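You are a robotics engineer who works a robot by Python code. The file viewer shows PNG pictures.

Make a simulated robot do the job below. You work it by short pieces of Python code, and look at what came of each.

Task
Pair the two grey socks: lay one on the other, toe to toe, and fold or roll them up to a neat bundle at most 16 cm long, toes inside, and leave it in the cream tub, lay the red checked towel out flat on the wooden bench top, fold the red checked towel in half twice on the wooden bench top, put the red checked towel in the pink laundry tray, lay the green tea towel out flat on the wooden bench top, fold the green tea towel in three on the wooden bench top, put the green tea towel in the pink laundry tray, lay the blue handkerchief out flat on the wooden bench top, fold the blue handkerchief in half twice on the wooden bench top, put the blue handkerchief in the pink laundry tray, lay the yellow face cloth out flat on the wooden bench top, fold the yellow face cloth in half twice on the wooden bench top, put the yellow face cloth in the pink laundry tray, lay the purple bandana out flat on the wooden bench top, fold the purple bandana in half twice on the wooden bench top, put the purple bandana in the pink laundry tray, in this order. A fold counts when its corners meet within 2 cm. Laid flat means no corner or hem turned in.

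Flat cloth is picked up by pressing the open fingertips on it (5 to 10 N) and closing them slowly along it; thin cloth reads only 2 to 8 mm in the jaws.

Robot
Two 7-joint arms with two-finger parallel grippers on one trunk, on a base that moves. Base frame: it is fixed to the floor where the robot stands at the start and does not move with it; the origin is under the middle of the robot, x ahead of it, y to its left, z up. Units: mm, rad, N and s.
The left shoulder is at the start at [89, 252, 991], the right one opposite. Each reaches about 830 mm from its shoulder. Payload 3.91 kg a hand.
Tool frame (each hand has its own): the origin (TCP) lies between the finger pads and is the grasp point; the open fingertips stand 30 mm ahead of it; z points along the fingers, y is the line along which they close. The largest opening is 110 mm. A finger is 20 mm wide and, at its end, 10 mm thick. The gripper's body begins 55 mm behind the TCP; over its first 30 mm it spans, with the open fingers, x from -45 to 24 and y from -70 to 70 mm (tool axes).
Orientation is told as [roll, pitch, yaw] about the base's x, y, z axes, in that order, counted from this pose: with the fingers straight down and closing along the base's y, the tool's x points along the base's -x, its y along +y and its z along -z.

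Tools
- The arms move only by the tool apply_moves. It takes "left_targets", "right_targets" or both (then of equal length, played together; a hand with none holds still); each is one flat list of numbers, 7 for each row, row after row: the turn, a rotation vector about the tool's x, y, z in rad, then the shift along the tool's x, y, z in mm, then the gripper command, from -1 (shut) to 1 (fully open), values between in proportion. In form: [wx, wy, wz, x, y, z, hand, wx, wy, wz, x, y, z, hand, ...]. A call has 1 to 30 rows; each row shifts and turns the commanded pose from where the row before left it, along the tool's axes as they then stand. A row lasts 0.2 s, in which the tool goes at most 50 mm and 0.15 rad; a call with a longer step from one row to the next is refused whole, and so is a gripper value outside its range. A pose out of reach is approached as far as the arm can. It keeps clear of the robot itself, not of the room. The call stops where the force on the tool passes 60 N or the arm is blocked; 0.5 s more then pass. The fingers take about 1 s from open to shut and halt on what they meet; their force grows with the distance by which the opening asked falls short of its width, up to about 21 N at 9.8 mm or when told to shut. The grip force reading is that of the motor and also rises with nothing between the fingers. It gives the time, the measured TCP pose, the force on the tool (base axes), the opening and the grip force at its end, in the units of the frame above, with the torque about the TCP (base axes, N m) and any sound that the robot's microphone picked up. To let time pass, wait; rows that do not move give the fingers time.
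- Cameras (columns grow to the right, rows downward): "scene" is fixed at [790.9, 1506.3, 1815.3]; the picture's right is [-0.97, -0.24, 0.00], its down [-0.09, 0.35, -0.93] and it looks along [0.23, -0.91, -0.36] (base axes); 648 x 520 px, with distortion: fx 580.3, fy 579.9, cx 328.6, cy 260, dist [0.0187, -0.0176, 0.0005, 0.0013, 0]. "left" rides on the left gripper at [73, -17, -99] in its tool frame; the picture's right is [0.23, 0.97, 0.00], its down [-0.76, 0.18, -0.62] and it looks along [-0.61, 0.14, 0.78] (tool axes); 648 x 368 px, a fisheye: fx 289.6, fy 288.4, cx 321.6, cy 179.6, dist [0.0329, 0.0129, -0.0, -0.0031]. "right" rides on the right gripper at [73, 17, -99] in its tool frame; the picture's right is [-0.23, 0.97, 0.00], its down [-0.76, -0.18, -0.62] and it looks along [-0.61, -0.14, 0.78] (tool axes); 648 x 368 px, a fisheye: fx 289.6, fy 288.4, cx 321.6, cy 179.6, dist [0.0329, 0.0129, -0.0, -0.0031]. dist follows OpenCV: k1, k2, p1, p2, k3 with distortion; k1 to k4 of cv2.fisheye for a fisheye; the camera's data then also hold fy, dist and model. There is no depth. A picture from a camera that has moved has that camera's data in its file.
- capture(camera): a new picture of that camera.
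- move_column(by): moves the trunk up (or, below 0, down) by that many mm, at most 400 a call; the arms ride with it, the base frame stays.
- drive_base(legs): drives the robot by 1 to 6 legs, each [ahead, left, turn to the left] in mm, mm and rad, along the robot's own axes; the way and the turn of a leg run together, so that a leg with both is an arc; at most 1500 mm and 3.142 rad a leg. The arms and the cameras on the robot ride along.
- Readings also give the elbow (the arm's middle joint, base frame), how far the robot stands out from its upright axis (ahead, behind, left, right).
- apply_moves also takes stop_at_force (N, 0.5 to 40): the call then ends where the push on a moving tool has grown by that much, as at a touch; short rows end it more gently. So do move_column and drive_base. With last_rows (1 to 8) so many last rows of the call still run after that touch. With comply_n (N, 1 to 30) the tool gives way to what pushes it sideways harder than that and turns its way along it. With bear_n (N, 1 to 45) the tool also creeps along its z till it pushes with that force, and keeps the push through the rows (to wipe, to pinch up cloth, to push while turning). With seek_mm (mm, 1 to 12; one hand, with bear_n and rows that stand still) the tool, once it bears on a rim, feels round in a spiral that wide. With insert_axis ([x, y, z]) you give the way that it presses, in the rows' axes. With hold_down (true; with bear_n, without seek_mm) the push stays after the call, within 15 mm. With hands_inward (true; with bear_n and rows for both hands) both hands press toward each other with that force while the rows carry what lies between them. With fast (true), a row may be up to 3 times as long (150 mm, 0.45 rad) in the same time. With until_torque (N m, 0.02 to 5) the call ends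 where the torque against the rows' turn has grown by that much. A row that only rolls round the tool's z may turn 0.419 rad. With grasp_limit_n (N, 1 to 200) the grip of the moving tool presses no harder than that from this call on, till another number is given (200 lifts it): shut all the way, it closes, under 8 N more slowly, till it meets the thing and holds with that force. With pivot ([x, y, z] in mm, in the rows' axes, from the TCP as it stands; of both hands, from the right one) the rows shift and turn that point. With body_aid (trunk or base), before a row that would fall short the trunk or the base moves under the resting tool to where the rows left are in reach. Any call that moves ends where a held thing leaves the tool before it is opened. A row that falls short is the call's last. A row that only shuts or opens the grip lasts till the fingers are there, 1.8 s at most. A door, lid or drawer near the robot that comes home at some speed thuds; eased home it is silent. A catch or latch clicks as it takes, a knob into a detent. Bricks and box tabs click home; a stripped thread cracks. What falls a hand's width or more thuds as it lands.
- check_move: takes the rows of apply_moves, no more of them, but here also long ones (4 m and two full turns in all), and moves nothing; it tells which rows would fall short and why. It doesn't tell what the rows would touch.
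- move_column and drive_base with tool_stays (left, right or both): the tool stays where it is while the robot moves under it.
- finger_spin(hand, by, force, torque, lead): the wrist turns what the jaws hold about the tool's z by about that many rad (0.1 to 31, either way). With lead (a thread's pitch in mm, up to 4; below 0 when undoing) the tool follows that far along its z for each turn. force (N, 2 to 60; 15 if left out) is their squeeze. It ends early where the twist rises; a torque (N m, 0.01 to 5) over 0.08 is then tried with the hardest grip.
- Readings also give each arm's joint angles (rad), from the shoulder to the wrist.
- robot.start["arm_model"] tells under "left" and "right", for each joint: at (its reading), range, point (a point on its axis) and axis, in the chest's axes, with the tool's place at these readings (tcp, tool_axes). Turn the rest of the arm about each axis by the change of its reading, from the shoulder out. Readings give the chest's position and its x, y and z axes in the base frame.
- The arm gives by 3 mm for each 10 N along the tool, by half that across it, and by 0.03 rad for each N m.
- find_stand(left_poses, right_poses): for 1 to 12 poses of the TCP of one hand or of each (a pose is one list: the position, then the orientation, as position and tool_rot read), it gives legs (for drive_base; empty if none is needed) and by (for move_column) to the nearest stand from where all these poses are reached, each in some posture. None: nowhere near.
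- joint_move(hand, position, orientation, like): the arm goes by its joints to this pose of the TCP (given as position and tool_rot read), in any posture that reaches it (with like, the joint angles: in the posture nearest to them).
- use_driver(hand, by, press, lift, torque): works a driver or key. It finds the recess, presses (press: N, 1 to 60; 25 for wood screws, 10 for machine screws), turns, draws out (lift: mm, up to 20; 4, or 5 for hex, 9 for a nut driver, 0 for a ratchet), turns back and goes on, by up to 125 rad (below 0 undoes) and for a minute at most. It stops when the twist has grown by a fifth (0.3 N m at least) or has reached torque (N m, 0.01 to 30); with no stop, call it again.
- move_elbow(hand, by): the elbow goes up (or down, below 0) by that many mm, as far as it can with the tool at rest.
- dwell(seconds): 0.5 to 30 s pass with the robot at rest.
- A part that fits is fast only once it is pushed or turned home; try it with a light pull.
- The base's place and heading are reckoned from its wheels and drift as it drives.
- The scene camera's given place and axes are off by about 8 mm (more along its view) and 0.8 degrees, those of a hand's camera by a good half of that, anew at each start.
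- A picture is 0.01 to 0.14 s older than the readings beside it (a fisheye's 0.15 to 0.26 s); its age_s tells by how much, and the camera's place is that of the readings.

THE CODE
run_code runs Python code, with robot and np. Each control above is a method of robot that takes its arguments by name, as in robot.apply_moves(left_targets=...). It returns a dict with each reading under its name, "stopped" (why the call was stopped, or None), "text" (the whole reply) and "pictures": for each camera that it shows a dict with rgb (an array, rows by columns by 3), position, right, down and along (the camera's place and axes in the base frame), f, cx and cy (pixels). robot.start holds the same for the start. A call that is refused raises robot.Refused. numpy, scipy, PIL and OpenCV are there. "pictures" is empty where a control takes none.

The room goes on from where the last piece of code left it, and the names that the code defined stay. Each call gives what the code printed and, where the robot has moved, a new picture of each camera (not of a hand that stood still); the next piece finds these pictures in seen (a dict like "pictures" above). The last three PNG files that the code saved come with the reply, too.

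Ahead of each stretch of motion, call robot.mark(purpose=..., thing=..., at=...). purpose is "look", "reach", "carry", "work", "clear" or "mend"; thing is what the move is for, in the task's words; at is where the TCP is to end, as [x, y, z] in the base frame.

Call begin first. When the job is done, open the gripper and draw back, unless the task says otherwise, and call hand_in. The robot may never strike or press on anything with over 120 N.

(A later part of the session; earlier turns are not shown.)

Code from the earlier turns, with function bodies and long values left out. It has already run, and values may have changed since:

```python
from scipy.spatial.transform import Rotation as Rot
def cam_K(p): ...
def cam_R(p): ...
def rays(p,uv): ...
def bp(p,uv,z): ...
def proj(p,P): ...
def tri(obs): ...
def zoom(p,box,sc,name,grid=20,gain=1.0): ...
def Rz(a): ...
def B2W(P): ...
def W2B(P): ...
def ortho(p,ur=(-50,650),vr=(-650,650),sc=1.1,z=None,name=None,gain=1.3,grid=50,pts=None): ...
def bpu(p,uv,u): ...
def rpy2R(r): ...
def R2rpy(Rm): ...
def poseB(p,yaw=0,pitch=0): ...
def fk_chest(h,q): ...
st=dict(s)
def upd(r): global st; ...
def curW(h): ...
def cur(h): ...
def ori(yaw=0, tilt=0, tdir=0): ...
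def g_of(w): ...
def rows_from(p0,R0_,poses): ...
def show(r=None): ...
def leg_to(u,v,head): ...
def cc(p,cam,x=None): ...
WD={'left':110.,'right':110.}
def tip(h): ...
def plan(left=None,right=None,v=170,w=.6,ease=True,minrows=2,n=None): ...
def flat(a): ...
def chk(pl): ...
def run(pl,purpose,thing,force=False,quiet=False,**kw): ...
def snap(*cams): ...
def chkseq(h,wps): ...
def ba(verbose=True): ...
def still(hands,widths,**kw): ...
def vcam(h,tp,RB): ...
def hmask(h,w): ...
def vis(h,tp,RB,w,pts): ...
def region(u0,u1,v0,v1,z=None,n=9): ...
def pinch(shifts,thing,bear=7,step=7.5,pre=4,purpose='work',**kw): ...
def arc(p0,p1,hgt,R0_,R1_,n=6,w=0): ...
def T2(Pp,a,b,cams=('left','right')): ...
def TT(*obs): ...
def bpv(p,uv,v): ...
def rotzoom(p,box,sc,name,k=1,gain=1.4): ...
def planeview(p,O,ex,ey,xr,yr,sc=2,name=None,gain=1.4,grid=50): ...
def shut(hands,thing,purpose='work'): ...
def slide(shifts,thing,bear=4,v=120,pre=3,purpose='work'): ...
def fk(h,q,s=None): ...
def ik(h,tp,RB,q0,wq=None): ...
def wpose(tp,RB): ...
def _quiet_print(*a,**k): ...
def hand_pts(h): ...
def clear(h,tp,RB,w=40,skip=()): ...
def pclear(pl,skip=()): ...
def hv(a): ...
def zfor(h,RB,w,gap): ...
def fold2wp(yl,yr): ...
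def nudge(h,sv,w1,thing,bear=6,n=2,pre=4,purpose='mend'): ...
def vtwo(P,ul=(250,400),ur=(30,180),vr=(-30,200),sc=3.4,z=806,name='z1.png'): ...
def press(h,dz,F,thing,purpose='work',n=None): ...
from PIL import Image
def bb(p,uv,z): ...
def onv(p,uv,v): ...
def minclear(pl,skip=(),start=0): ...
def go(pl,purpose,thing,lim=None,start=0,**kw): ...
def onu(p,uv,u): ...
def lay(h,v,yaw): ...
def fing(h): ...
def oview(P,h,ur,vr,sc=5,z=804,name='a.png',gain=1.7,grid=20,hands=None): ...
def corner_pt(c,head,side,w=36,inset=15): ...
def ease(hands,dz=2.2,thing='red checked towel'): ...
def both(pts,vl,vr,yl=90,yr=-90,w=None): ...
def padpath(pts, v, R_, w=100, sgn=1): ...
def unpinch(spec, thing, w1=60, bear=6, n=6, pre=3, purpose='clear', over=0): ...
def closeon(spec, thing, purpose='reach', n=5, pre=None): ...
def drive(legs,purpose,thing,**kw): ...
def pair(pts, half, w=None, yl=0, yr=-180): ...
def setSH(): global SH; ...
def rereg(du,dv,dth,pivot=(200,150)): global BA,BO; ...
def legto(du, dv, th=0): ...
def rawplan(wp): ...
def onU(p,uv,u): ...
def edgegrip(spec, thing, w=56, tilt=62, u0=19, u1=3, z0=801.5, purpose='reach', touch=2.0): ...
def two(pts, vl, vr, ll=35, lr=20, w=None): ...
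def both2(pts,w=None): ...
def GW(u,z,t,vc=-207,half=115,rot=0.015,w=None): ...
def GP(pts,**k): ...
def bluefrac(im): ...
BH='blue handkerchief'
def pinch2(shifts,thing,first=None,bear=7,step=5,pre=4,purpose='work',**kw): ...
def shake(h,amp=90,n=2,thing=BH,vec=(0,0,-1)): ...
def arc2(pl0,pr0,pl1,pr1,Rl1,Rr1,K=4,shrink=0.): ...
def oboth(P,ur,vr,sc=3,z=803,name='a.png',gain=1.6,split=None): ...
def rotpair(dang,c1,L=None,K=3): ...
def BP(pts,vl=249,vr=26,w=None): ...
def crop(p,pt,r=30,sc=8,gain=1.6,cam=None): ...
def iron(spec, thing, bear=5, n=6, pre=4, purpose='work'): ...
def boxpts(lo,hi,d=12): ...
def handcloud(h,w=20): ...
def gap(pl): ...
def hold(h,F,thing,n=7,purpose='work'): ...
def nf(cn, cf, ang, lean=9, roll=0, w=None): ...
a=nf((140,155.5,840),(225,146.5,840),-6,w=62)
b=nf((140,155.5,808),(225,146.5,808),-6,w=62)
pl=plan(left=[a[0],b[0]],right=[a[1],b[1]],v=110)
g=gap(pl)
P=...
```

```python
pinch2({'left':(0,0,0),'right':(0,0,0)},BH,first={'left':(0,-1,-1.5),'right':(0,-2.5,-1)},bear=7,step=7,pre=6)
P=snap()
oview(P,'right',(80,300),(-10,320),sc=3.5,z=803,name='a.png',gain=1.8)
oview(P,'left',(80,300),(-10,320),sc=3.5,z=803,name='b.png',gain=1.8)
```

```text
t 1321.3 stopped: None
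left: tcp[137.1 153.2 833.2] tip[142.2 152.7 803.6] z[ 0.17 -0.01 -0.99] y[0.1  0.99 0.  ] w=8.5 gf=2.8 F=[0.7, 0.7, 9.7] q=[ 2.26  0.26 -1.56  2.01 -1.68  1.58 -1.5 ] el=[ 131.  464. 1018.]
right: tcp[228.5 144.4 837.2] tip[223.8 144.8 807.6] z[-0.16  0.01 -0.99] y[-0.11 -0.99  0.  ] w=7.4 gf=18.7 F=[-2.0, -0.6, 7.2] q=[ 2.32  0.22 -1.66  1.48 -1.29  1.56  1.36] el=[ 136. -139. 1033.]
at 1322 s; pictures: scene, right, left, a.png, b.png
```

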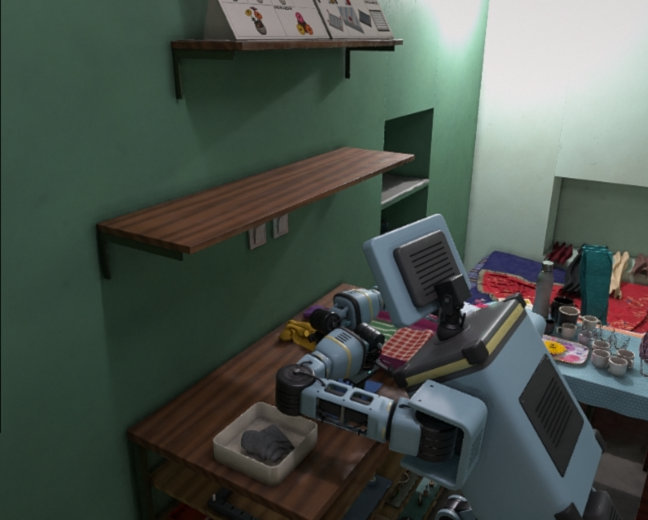

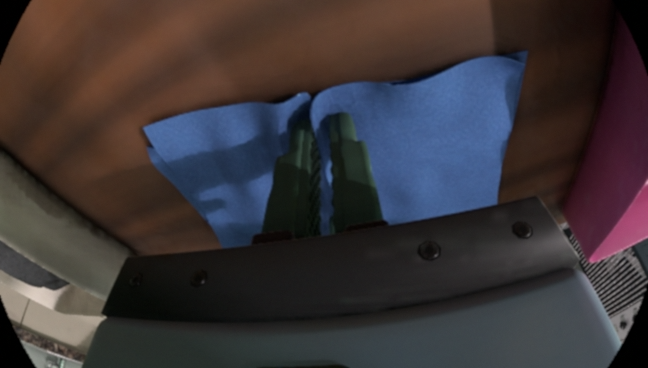

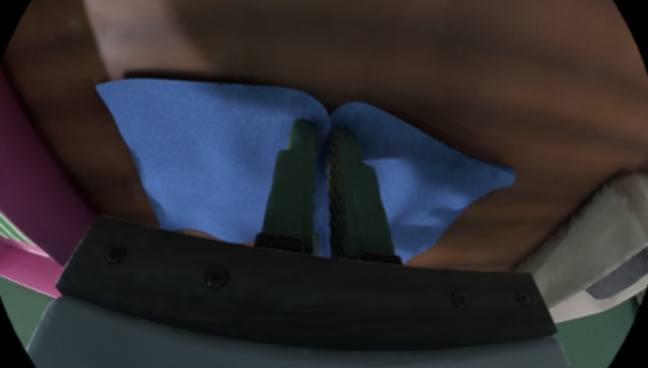

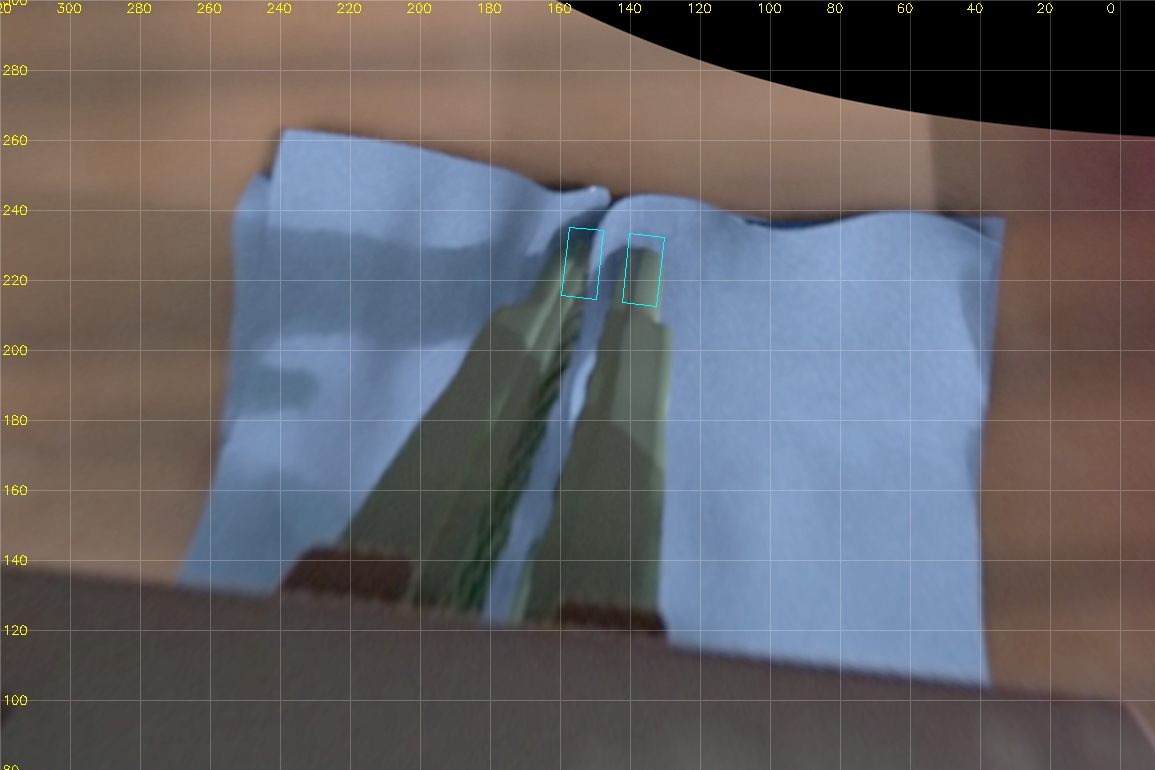

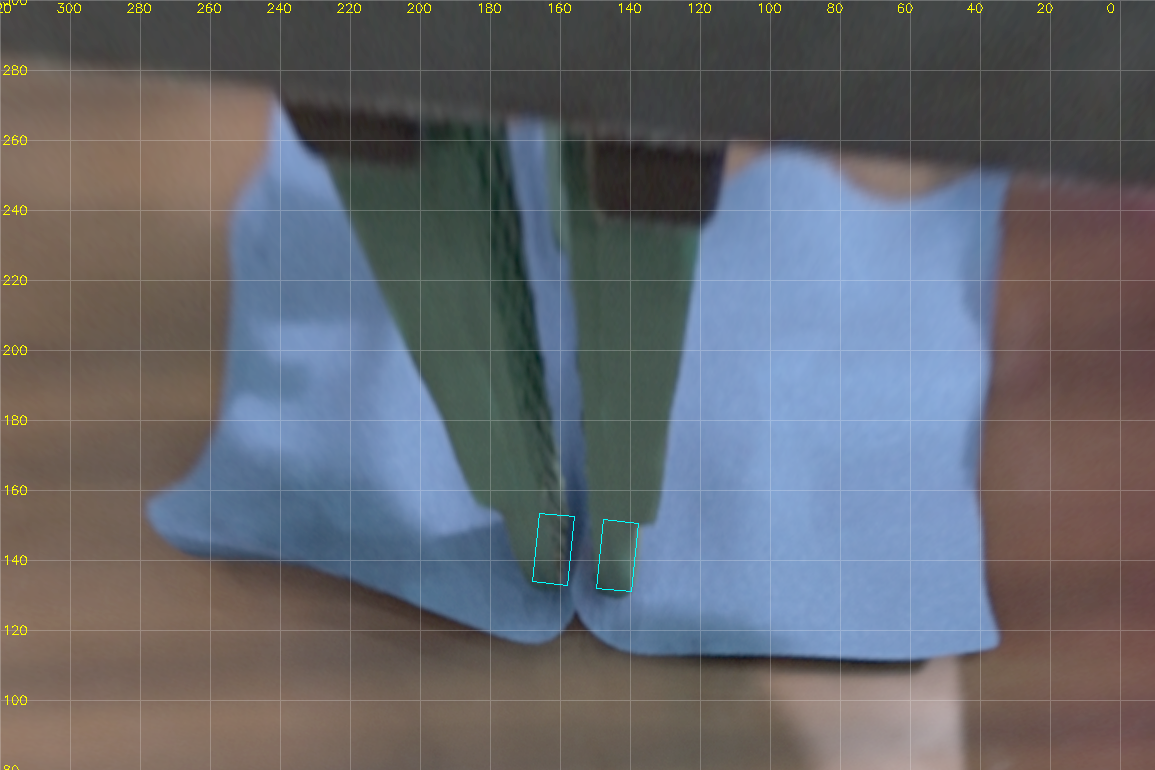

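```python
def spread(spec,thing,w1,bear=5,n=7,pre=2,purpose='mend'):
    # open the jaws on the cloth; spec: hand -> sideways shift of the tool meanwhile
    a={}
    for h,sv in spec.items():
        w0=float(st[h+'_width']);d=cur(h)[1].T@np.array(sv,float)/n
        a[h+'_targets']=flat([[0]*6+[-1]]*pre+[[0,0,0,*d,g_of(w0+(w1-w0)*(i+1)/n)] for i in range(n)]+[[0]*6+[g_of(w1)]]);WD[h]=w1
    h=next(iter(spec));robot.mark(purpose=purpose,thing=thing,at=flat(B2W(cur(h)[0]+np.array(spec[h]))))
    upd(robot.apply_moves(**a,bear_n=bear));show()
spread({'right':(0,2,0),'left':(0,0,0)},BH,64,bear=5)
P=snap()
oview(P,'right',(80,300),(-10,320),sc=3.5,z=803,name='a.png',gain=1.8)
oview(P,'left',(80,300),(-10,320),sc=3.5,z=803,name='b.png',gain=1.8)
```

```text
t 1324.1 stopped: None
left: tcp[136.8 152.7 833.2] tip[141.7 152.1 803.6] z[ 0.16 -0.02 -0.99] y[ 0.11  0.99 -0.  ] w=63.0 gf=0.0 F=[-0.8, -0.4, 4.7] q=[ 2.25  0.26 -1.56  2.01 -1.67  1.58 -1.52] el=[ 126.  464. 1012.]
right: tcp[228.8 146.7 832.6] tip[224.2 147.2 803. ] z[-0.15  0.02 -0.99] y[-0.11 -0.99 -0.  ] w=63.3 gf=0.0 F=[1.0, -0.8, 4.3] q=[ 2.31  0.22 -1.66  1.48 -1.3   1.55  1.37] el=[ 137. -140. 1033.]
at 1324 s; pictures: scene, right, left, a.png, b.png
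```

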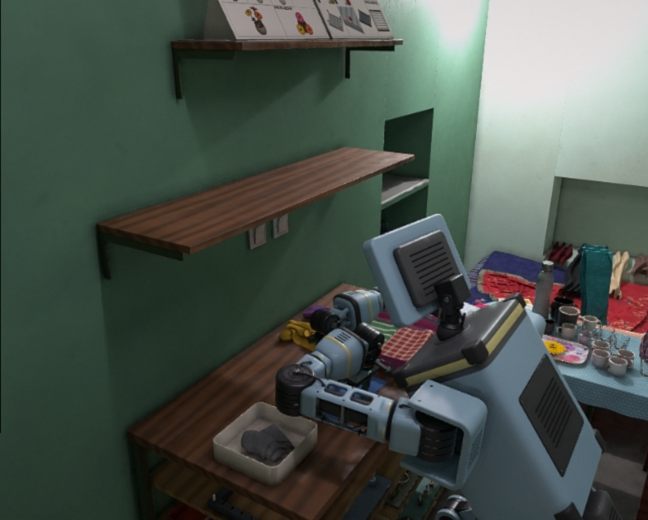

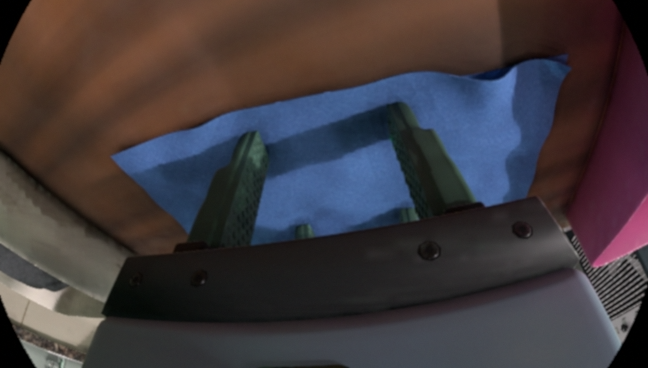

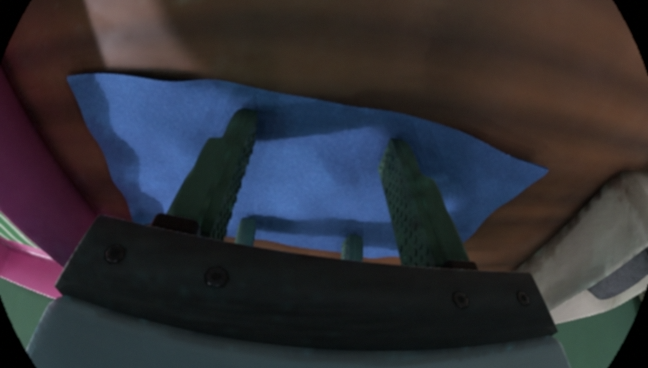

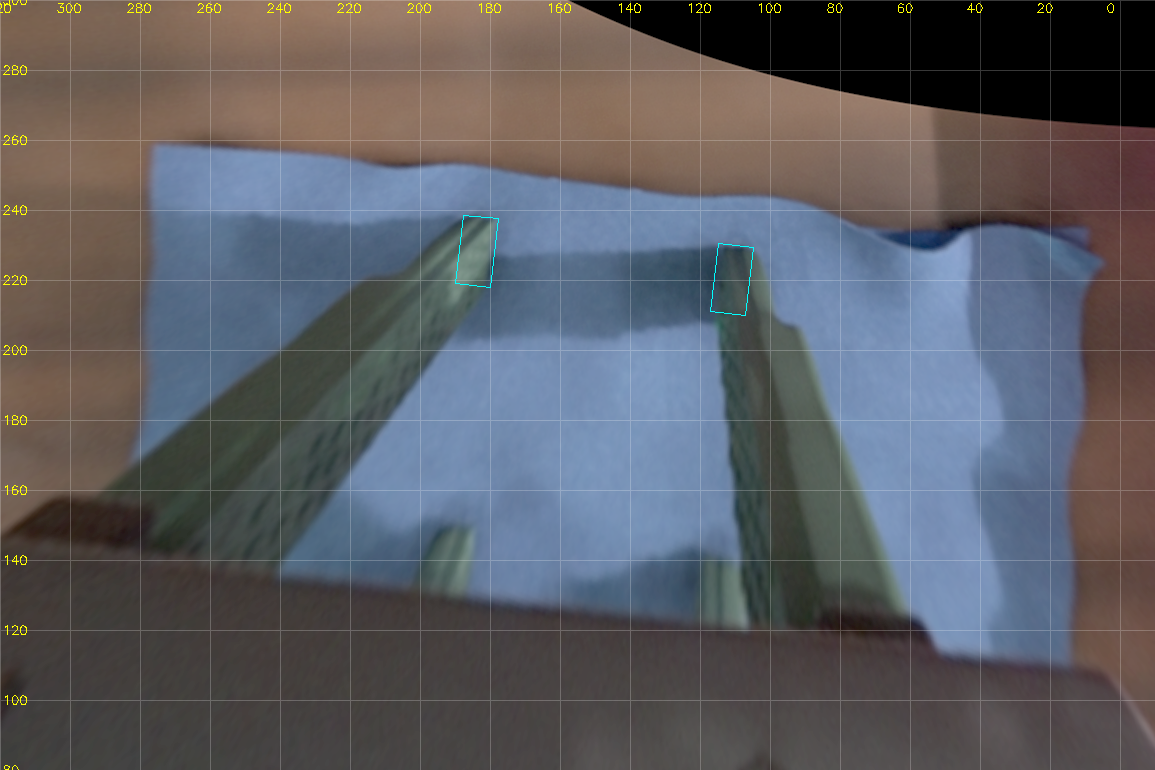

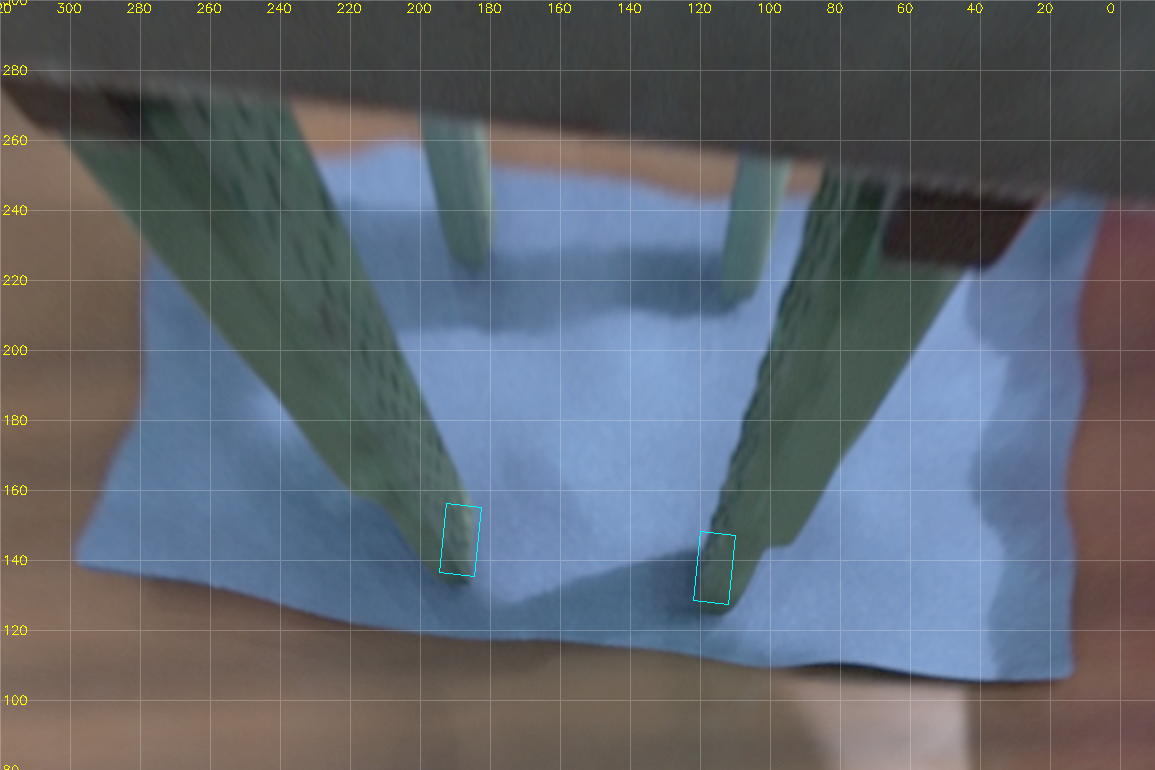

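```python
def closeto(spec,w1,thing,n=6,purpose='work',first=None):
    a={}
    for h,sv in spec.items():
        R_=cur(h)[1];w0=WD[h];d=R_.T@np.array(sv,float)/n
        p=[[0,0,0,*(R_.T@np.array(first.get(h,(0,0,0)),float)),g_of(w0)]] if first else []
        a[h+'_targets']=flat(p+[[0,0,0,*d,g_of(w0+(w1-w0)*(i+1)/n)] for i in range(n)]+([[0]*6+[-1]] if w1==0 else []));WD[h]=w1
    h=next(iter(spec));robot.mark(purpose=purpose,thing=thing,at=flat(B2W(cur(h)[0]+np.array(spec[h]))))
    upd(robot.apply_moves(**a));show()
closeto({'left':(0,0,0),'right':(0,0,0)},30,BH,n=5,first={'left':(0,0,-.7),'right':(0,0,-.8)})
P=snap()
oview(P,'right',(80,300),(-10,320),sc=3.5,z=803,name='a.png',gain=1.8)
oview(P,'left',(80,300),(-10,320),sc=3.5,z=803,name='b.png',gain=1.8)
```

```text
t 1326.5 stopped: None
left: tcp[137.2 152.9 833.2] tip[141.9 152.3 803.6] z[ 0.16 -0.02 -0.99] y[0.11 0.99 0.  ] w=30.2 gf=0.2 F=[-0.7, -0.6, 6.5] q=[ 2.25  0.26 -1.56  2.01 -1.67  1.58 -1.52] el=[ 128.  464. 1016.]
right: tcp[228.8 147.2 834.5] tip[224.3 147.8 804.8] z[-0.15  0.02 -0.99] y[-0.11 -0.99 -0.  ] w=28.2 gf=0.9 F=[-0.2, 0.4, 7.8] q=[ 2.31  0.22 -1.66  1.48 -1.3   1.55  1.37] el=[ 138. -141. 1032.]
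at 1327 s; pictures: scene, right, left, a.png, b.png
```

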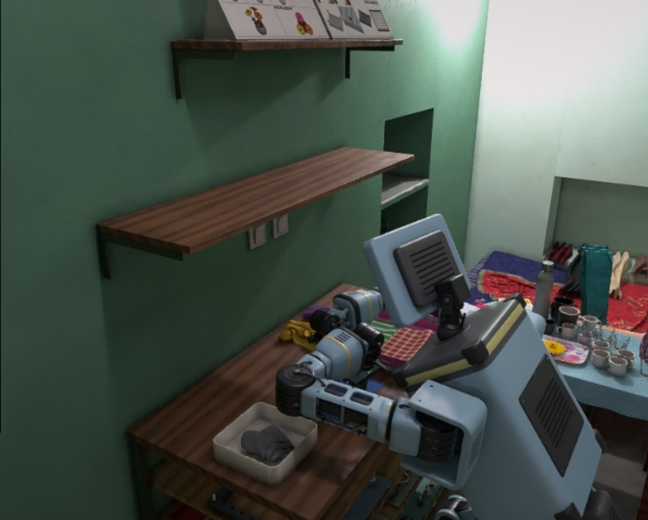

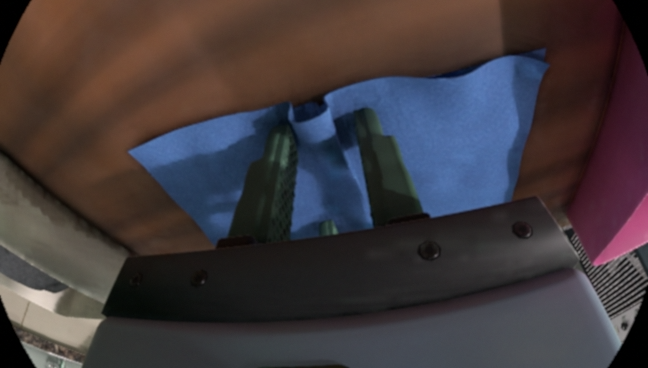

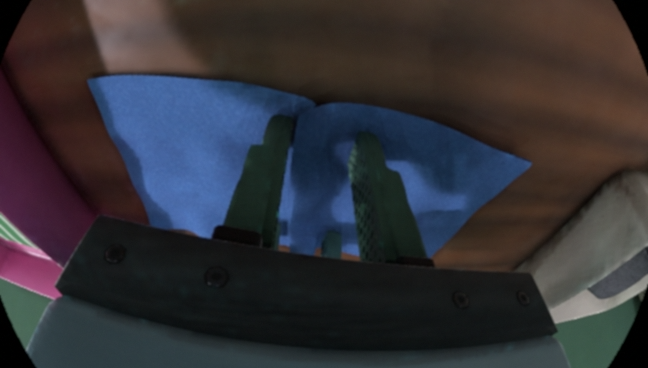

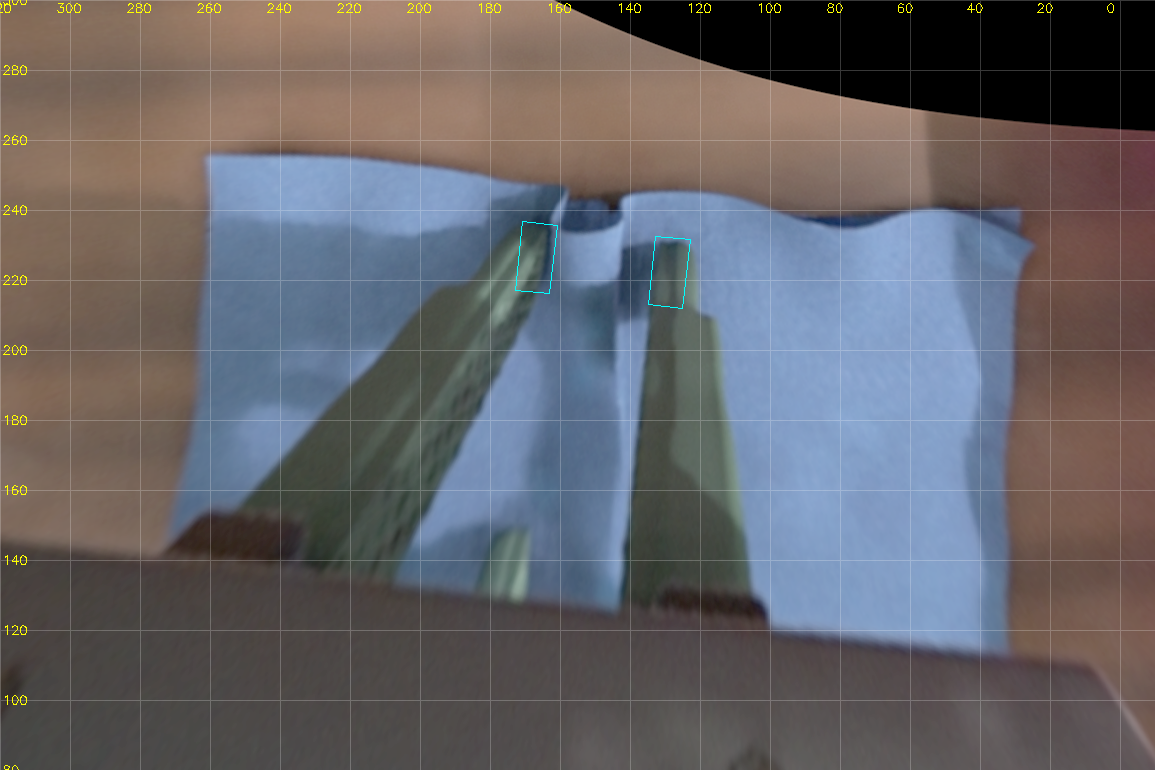

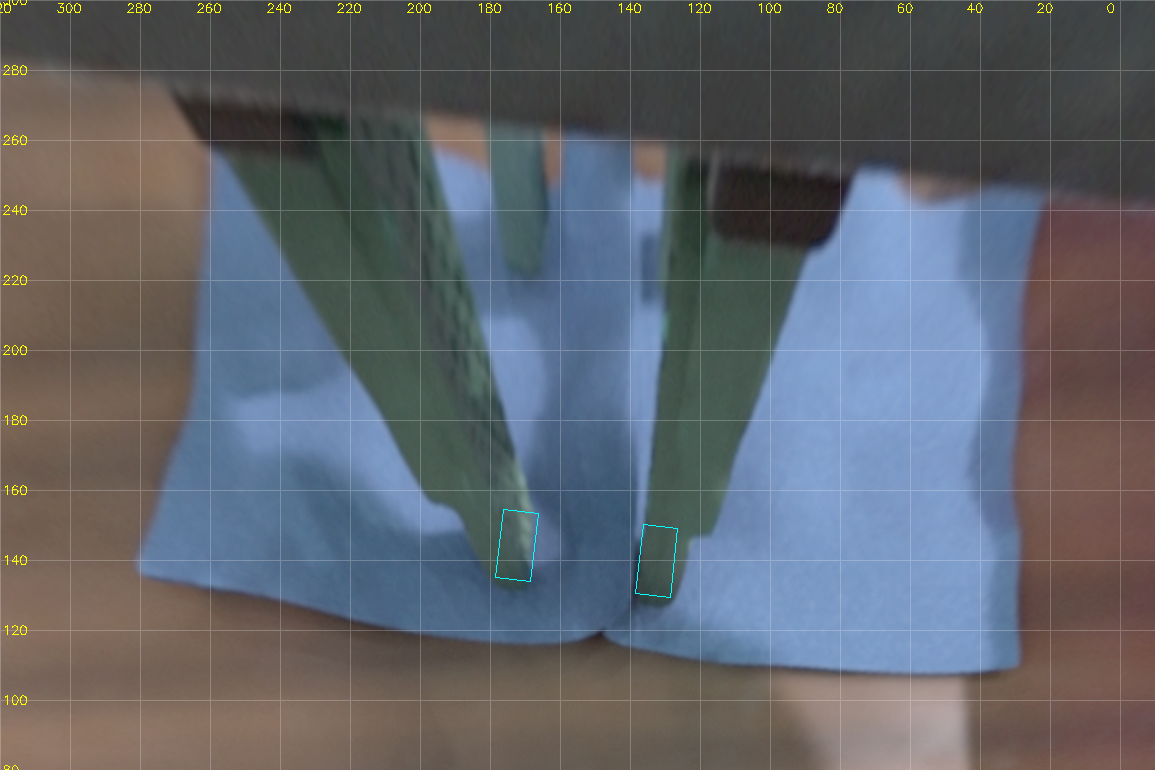

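```python
closeto({'left':(0,0,1.6),'right':(0,0,1.8)},0,BH,n=4)
P=snap()
oview(P,'right',(80,300),(-10,320),sc=3.5,z=803,name='a.png',gain=1.8)
oview(P,'left',(80,300),(-10,320),sc=3.5,z=803,name='b.png',gain=1.8)
```

```text
t 1328.5 stopped: None
left: tcp[137.4 153.1 833.3] tip[142.2 152.8 803.7] z[ 0.16 -0.01 -0.99] y[0.11 0.99 0.  ] w=3.5 gf=15.8 F=[1.1, 0.6, 2.9] q=[ 2.26  0.26 -1.56  2.01 -1.67  1.59 -1.52] el=[ 128.  464. 1016.]
right: tcp[228.9 146.9 834.6] tip[224.3 147.3 805. ] z[-0.16  0.01 -0.99] y[-0.11 -0.99  0.  ] w=13.1 gf=20.0 F=[-0.1, 0.6, 3.8] q=[ 2.31  0.22 -1.66  1.47 -1.3   1.55  1.37] el=[ 138. -141. 1032.]
at 1329 s; pictures: scene, right, left, a.png, b.png
```

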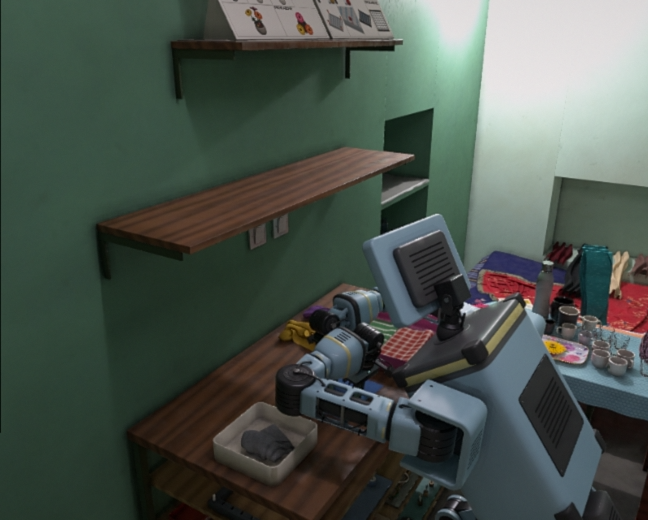

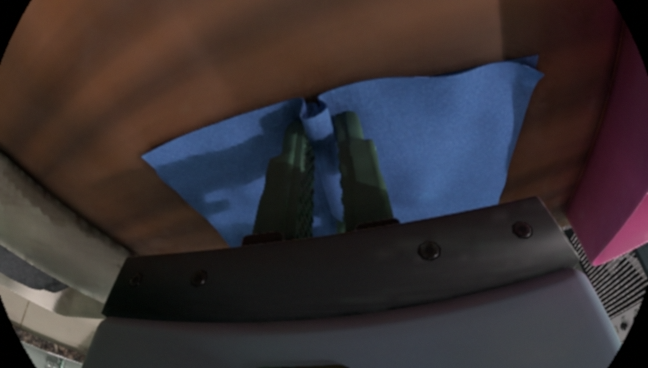

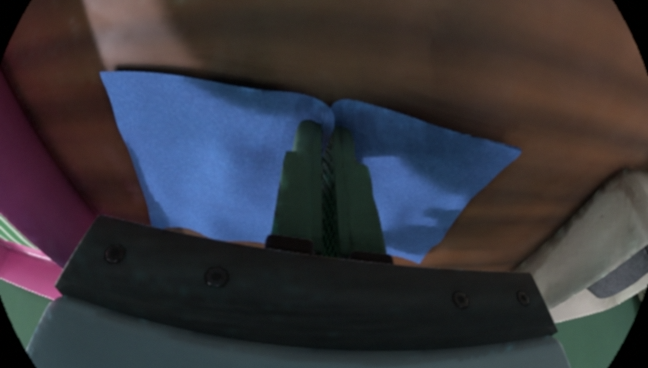

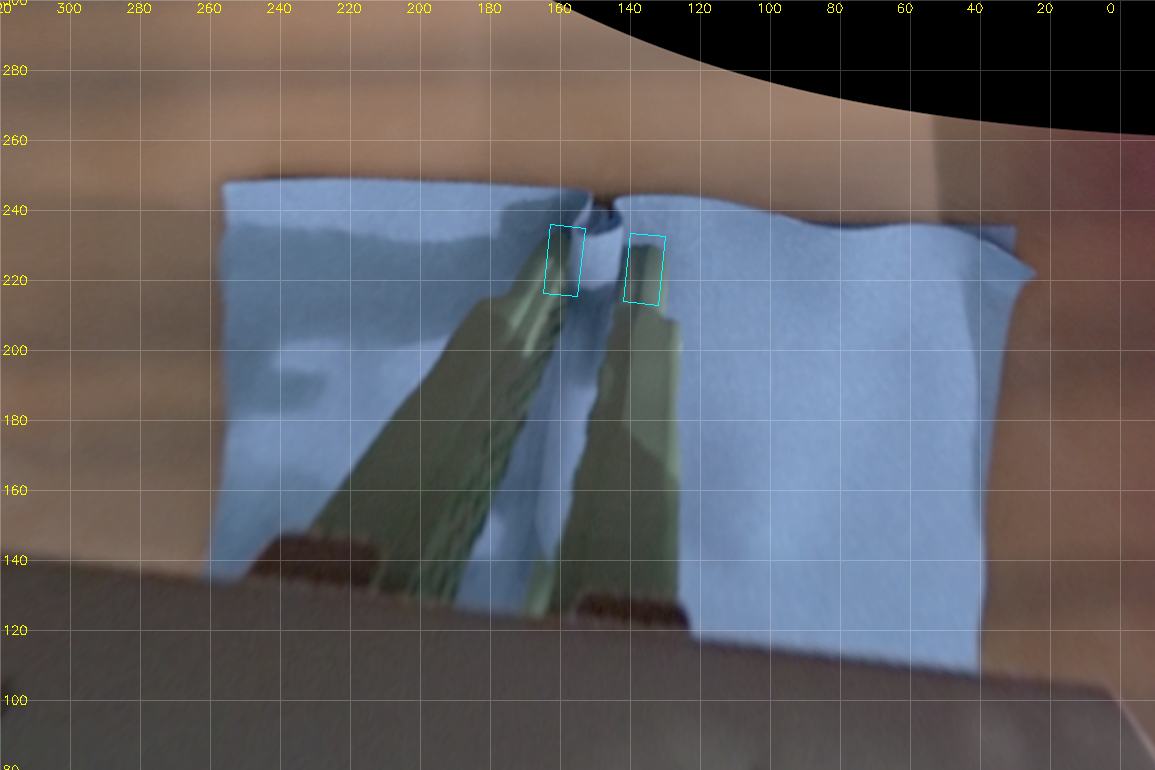

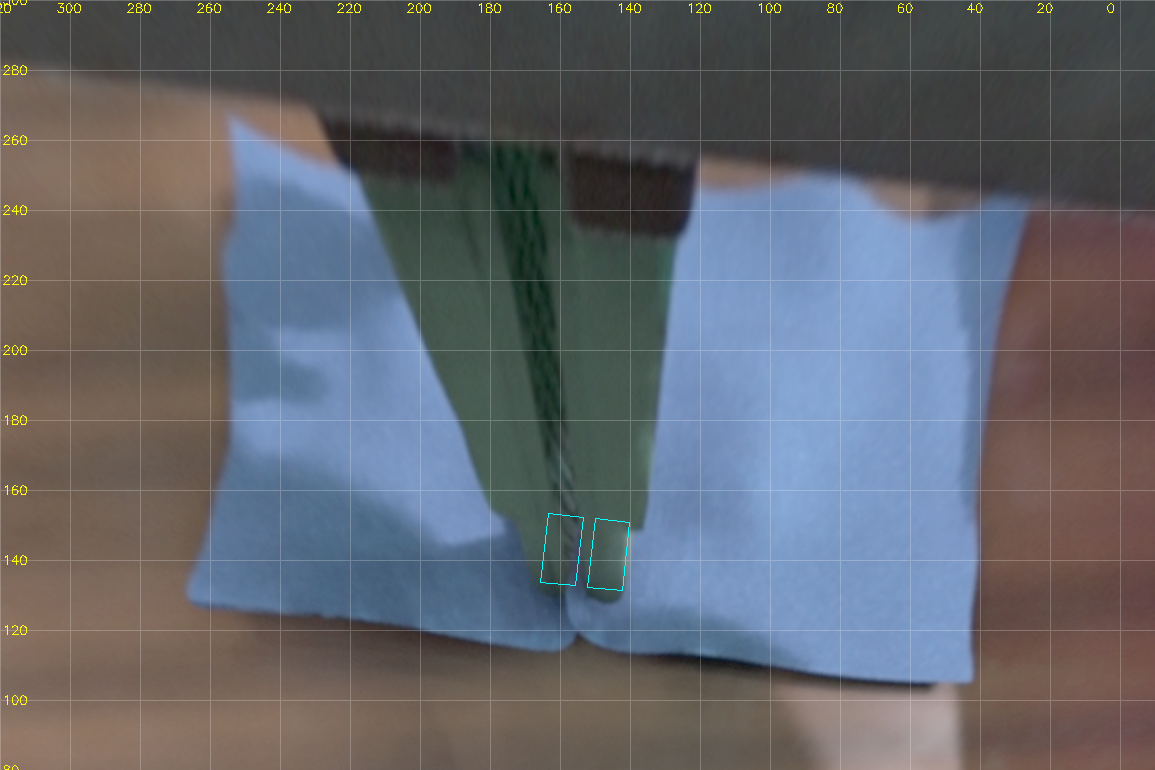

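```python
spread({'right':(0,0,0),'left':(0,0,0)},BH,63,bear=5,pre=3)
a=nf((141.5,152,813),(224,147,813),-6,w=60);b=nf((141,149,813),(223,140,813),-6,w=60);c=nf((141,149,805),(223,140,805),-6,w=60)
a=[(a[0][0],a[0][1],63),(a[1][0],a[1][1],63)]
go(plan(left=[a[0],b[0],c[0]],right=[a[1],b[1],c[1]],v=40),'mend',BH,quiet=True)
slide({'left':(0,0,0),'right':(0,0,0)},BH,bear=7,pre=3,purpose='mend')
P=snap()
oview(P,'right',(80,300),(-10,320),sc=3.5,z=803,name='a.png',gain=1.8)
oview(P,'left',(80,300),(-10,320),sc=3.5,z=803,name='b.png',gain=1.8)
```

```text
t 1332.5 stopped: None
left: tcp[137.6 153.  833.2] tip[142.3 152.5 803.6] z[ 0.16 -0.01 -0.99] y[0.11 0.99 0.  ] w=62.9 gf=0.1 F=[0.9, 1.8, 4.7] q=[ 2.25  0.26 -1.56  2.01 -1.67  1.59 -1.52] el=[ 128.  464. 1016.]
right: tcp[228.9 146.7 834.6] tip[224.2 147.1 805. ] z[-0.16  0.01 -0.99] y[-0.11 -0.99  0.  ] w=62.9 gf=0.0 F=[-0.3, 0.1, 3.2] q=[ 2.31  0.22 -1.66  1.47 -1.3   1.55  1.36] el=[ 138. -141. 1032.]
{'l.reach': 398, 'l.ftip': 2.4, 'r.reach': 515, 'r.ftip': 2.4}
t 1335.7 stopped: None
left: tcp[134.  149.8 832.1] tip[138.8 149.3 802.5] z[ 0.16 -0.02 -0.99] y[0.1 1.  0. ] w=59.5 gf=0.0 F=[-1.1, -0.8, 6.9] q=[ 2.25  0.25 -1.55  2.   -1.67  1.59 -1.5 ] el=[ 128.  463. 1018.]
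right: tcp[227.  139.6 832.9] tip[222.3 140.2 803.3] z[-0.16  0.02 -0.99] y[-0.11 -0.99 -0.  ] w=60.0 gf=0.6 F=[1.6, -0.6, 7.8] q=[ 2.31  0.24 -1.66  1.5  -1.3   1.55  1.36] el=[ 135. -145. 1031.]
at 1336 s; pictures: scene, right, left, a.png, b.png
```

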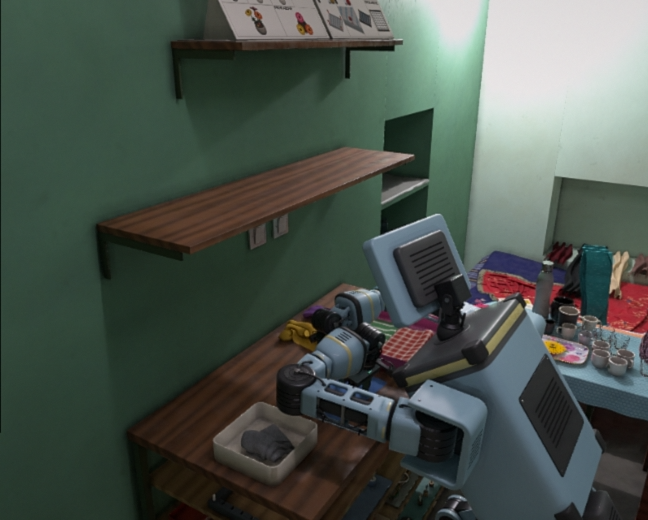

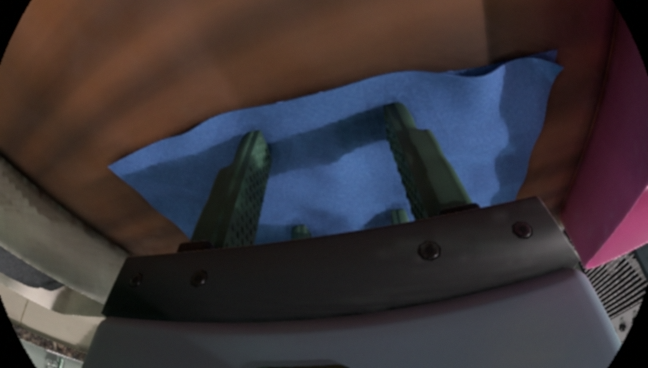

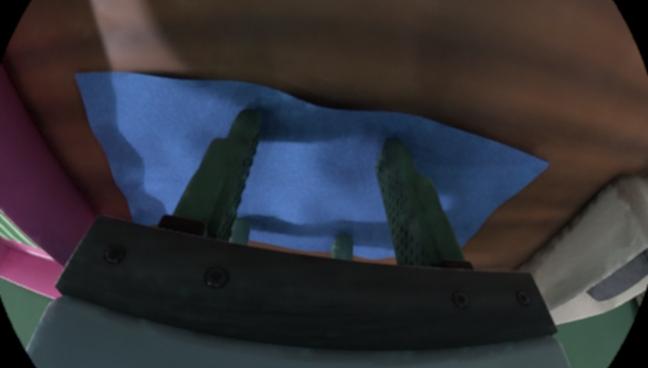

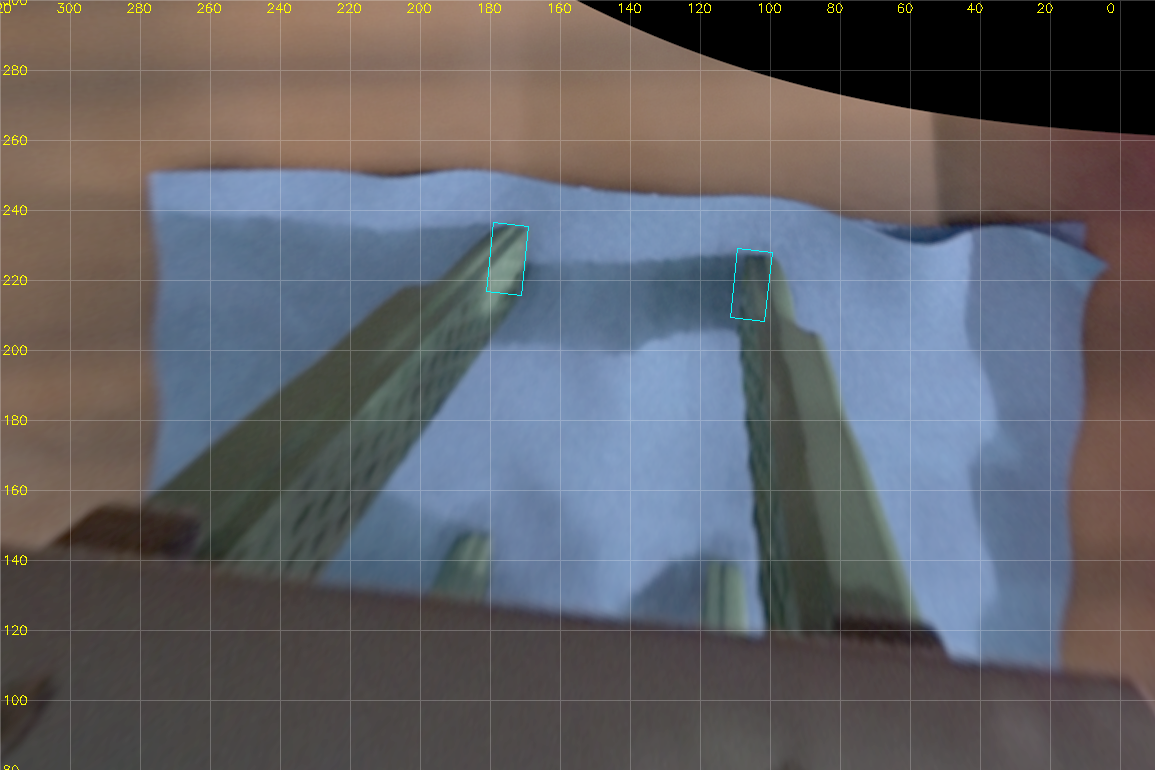

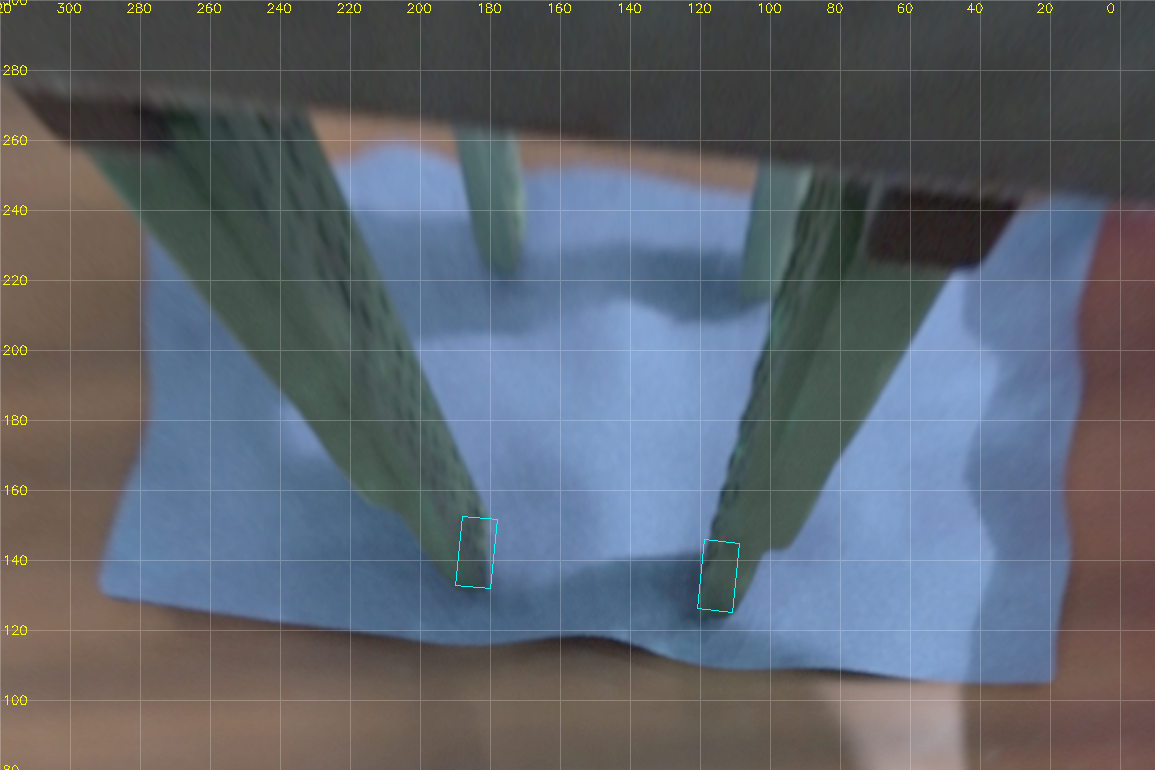

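```python
def closeflat(hands,thing,w1=0,n=8,dz=1.8,purpose='work'):
    a={}
    for h in hands:
        R_=cur(h)[1];w0=WD[h];up=R_.T@np.array([0,0,dz/2])
        a[h+'_targets']=flat([[0,0,0,*(up if i>=n-2 else up*0),g_of(w0*(1-(i+1)/n))] for i in range(n)]+[[0]*6+[-1]]);WD[h]=0.
    robot.mark(purpose=purpose,thing=thing,at=flat(B2W(cur(hands[0])[0])))
    upd(robot.apply_moves(**a));show()
closeflat(['left','right'],BH)
P=snap()
oview(P,'right',(80,300),(-10,320),sc=3.5,z=803,name='a.png',gain=1.8)
oview(P,'left',(80,300),(-10,320),sc=3.5,z=803,name='b.png',gain=1.8)
```

```text
t 1339.4 stopped: None
left: tcp[134.4 149.  832.2] tip[139.2 148.4 802.6] z[ 0.16 -0.02 -0.99] y[ 0.1   0.99 -0.  ] w=11.3 gf=20.7 F=[0.9, -0.1, 3.9] q=[ 2.25  0.25 -1.55  2.01 -1.67  1.59 -1.5 ] el=[ 128.  463. 1018.]
right: tcp[226.8 139.1 833.3] tip[222.1 139.8 803.7] z[-0.15  0.02 -0.99] y[-0.11 -0.99 -0.01] w=13.5 gf=19.8 F=[-1.5, 0.5, 5.0] q=[ 2.31  0.25 -1.66  1.5  -1.3   1.55  1.36] el=[ 133. -150. 1030.]
at 1339 s; pictures: scene, right, left, a.png, b.png
```

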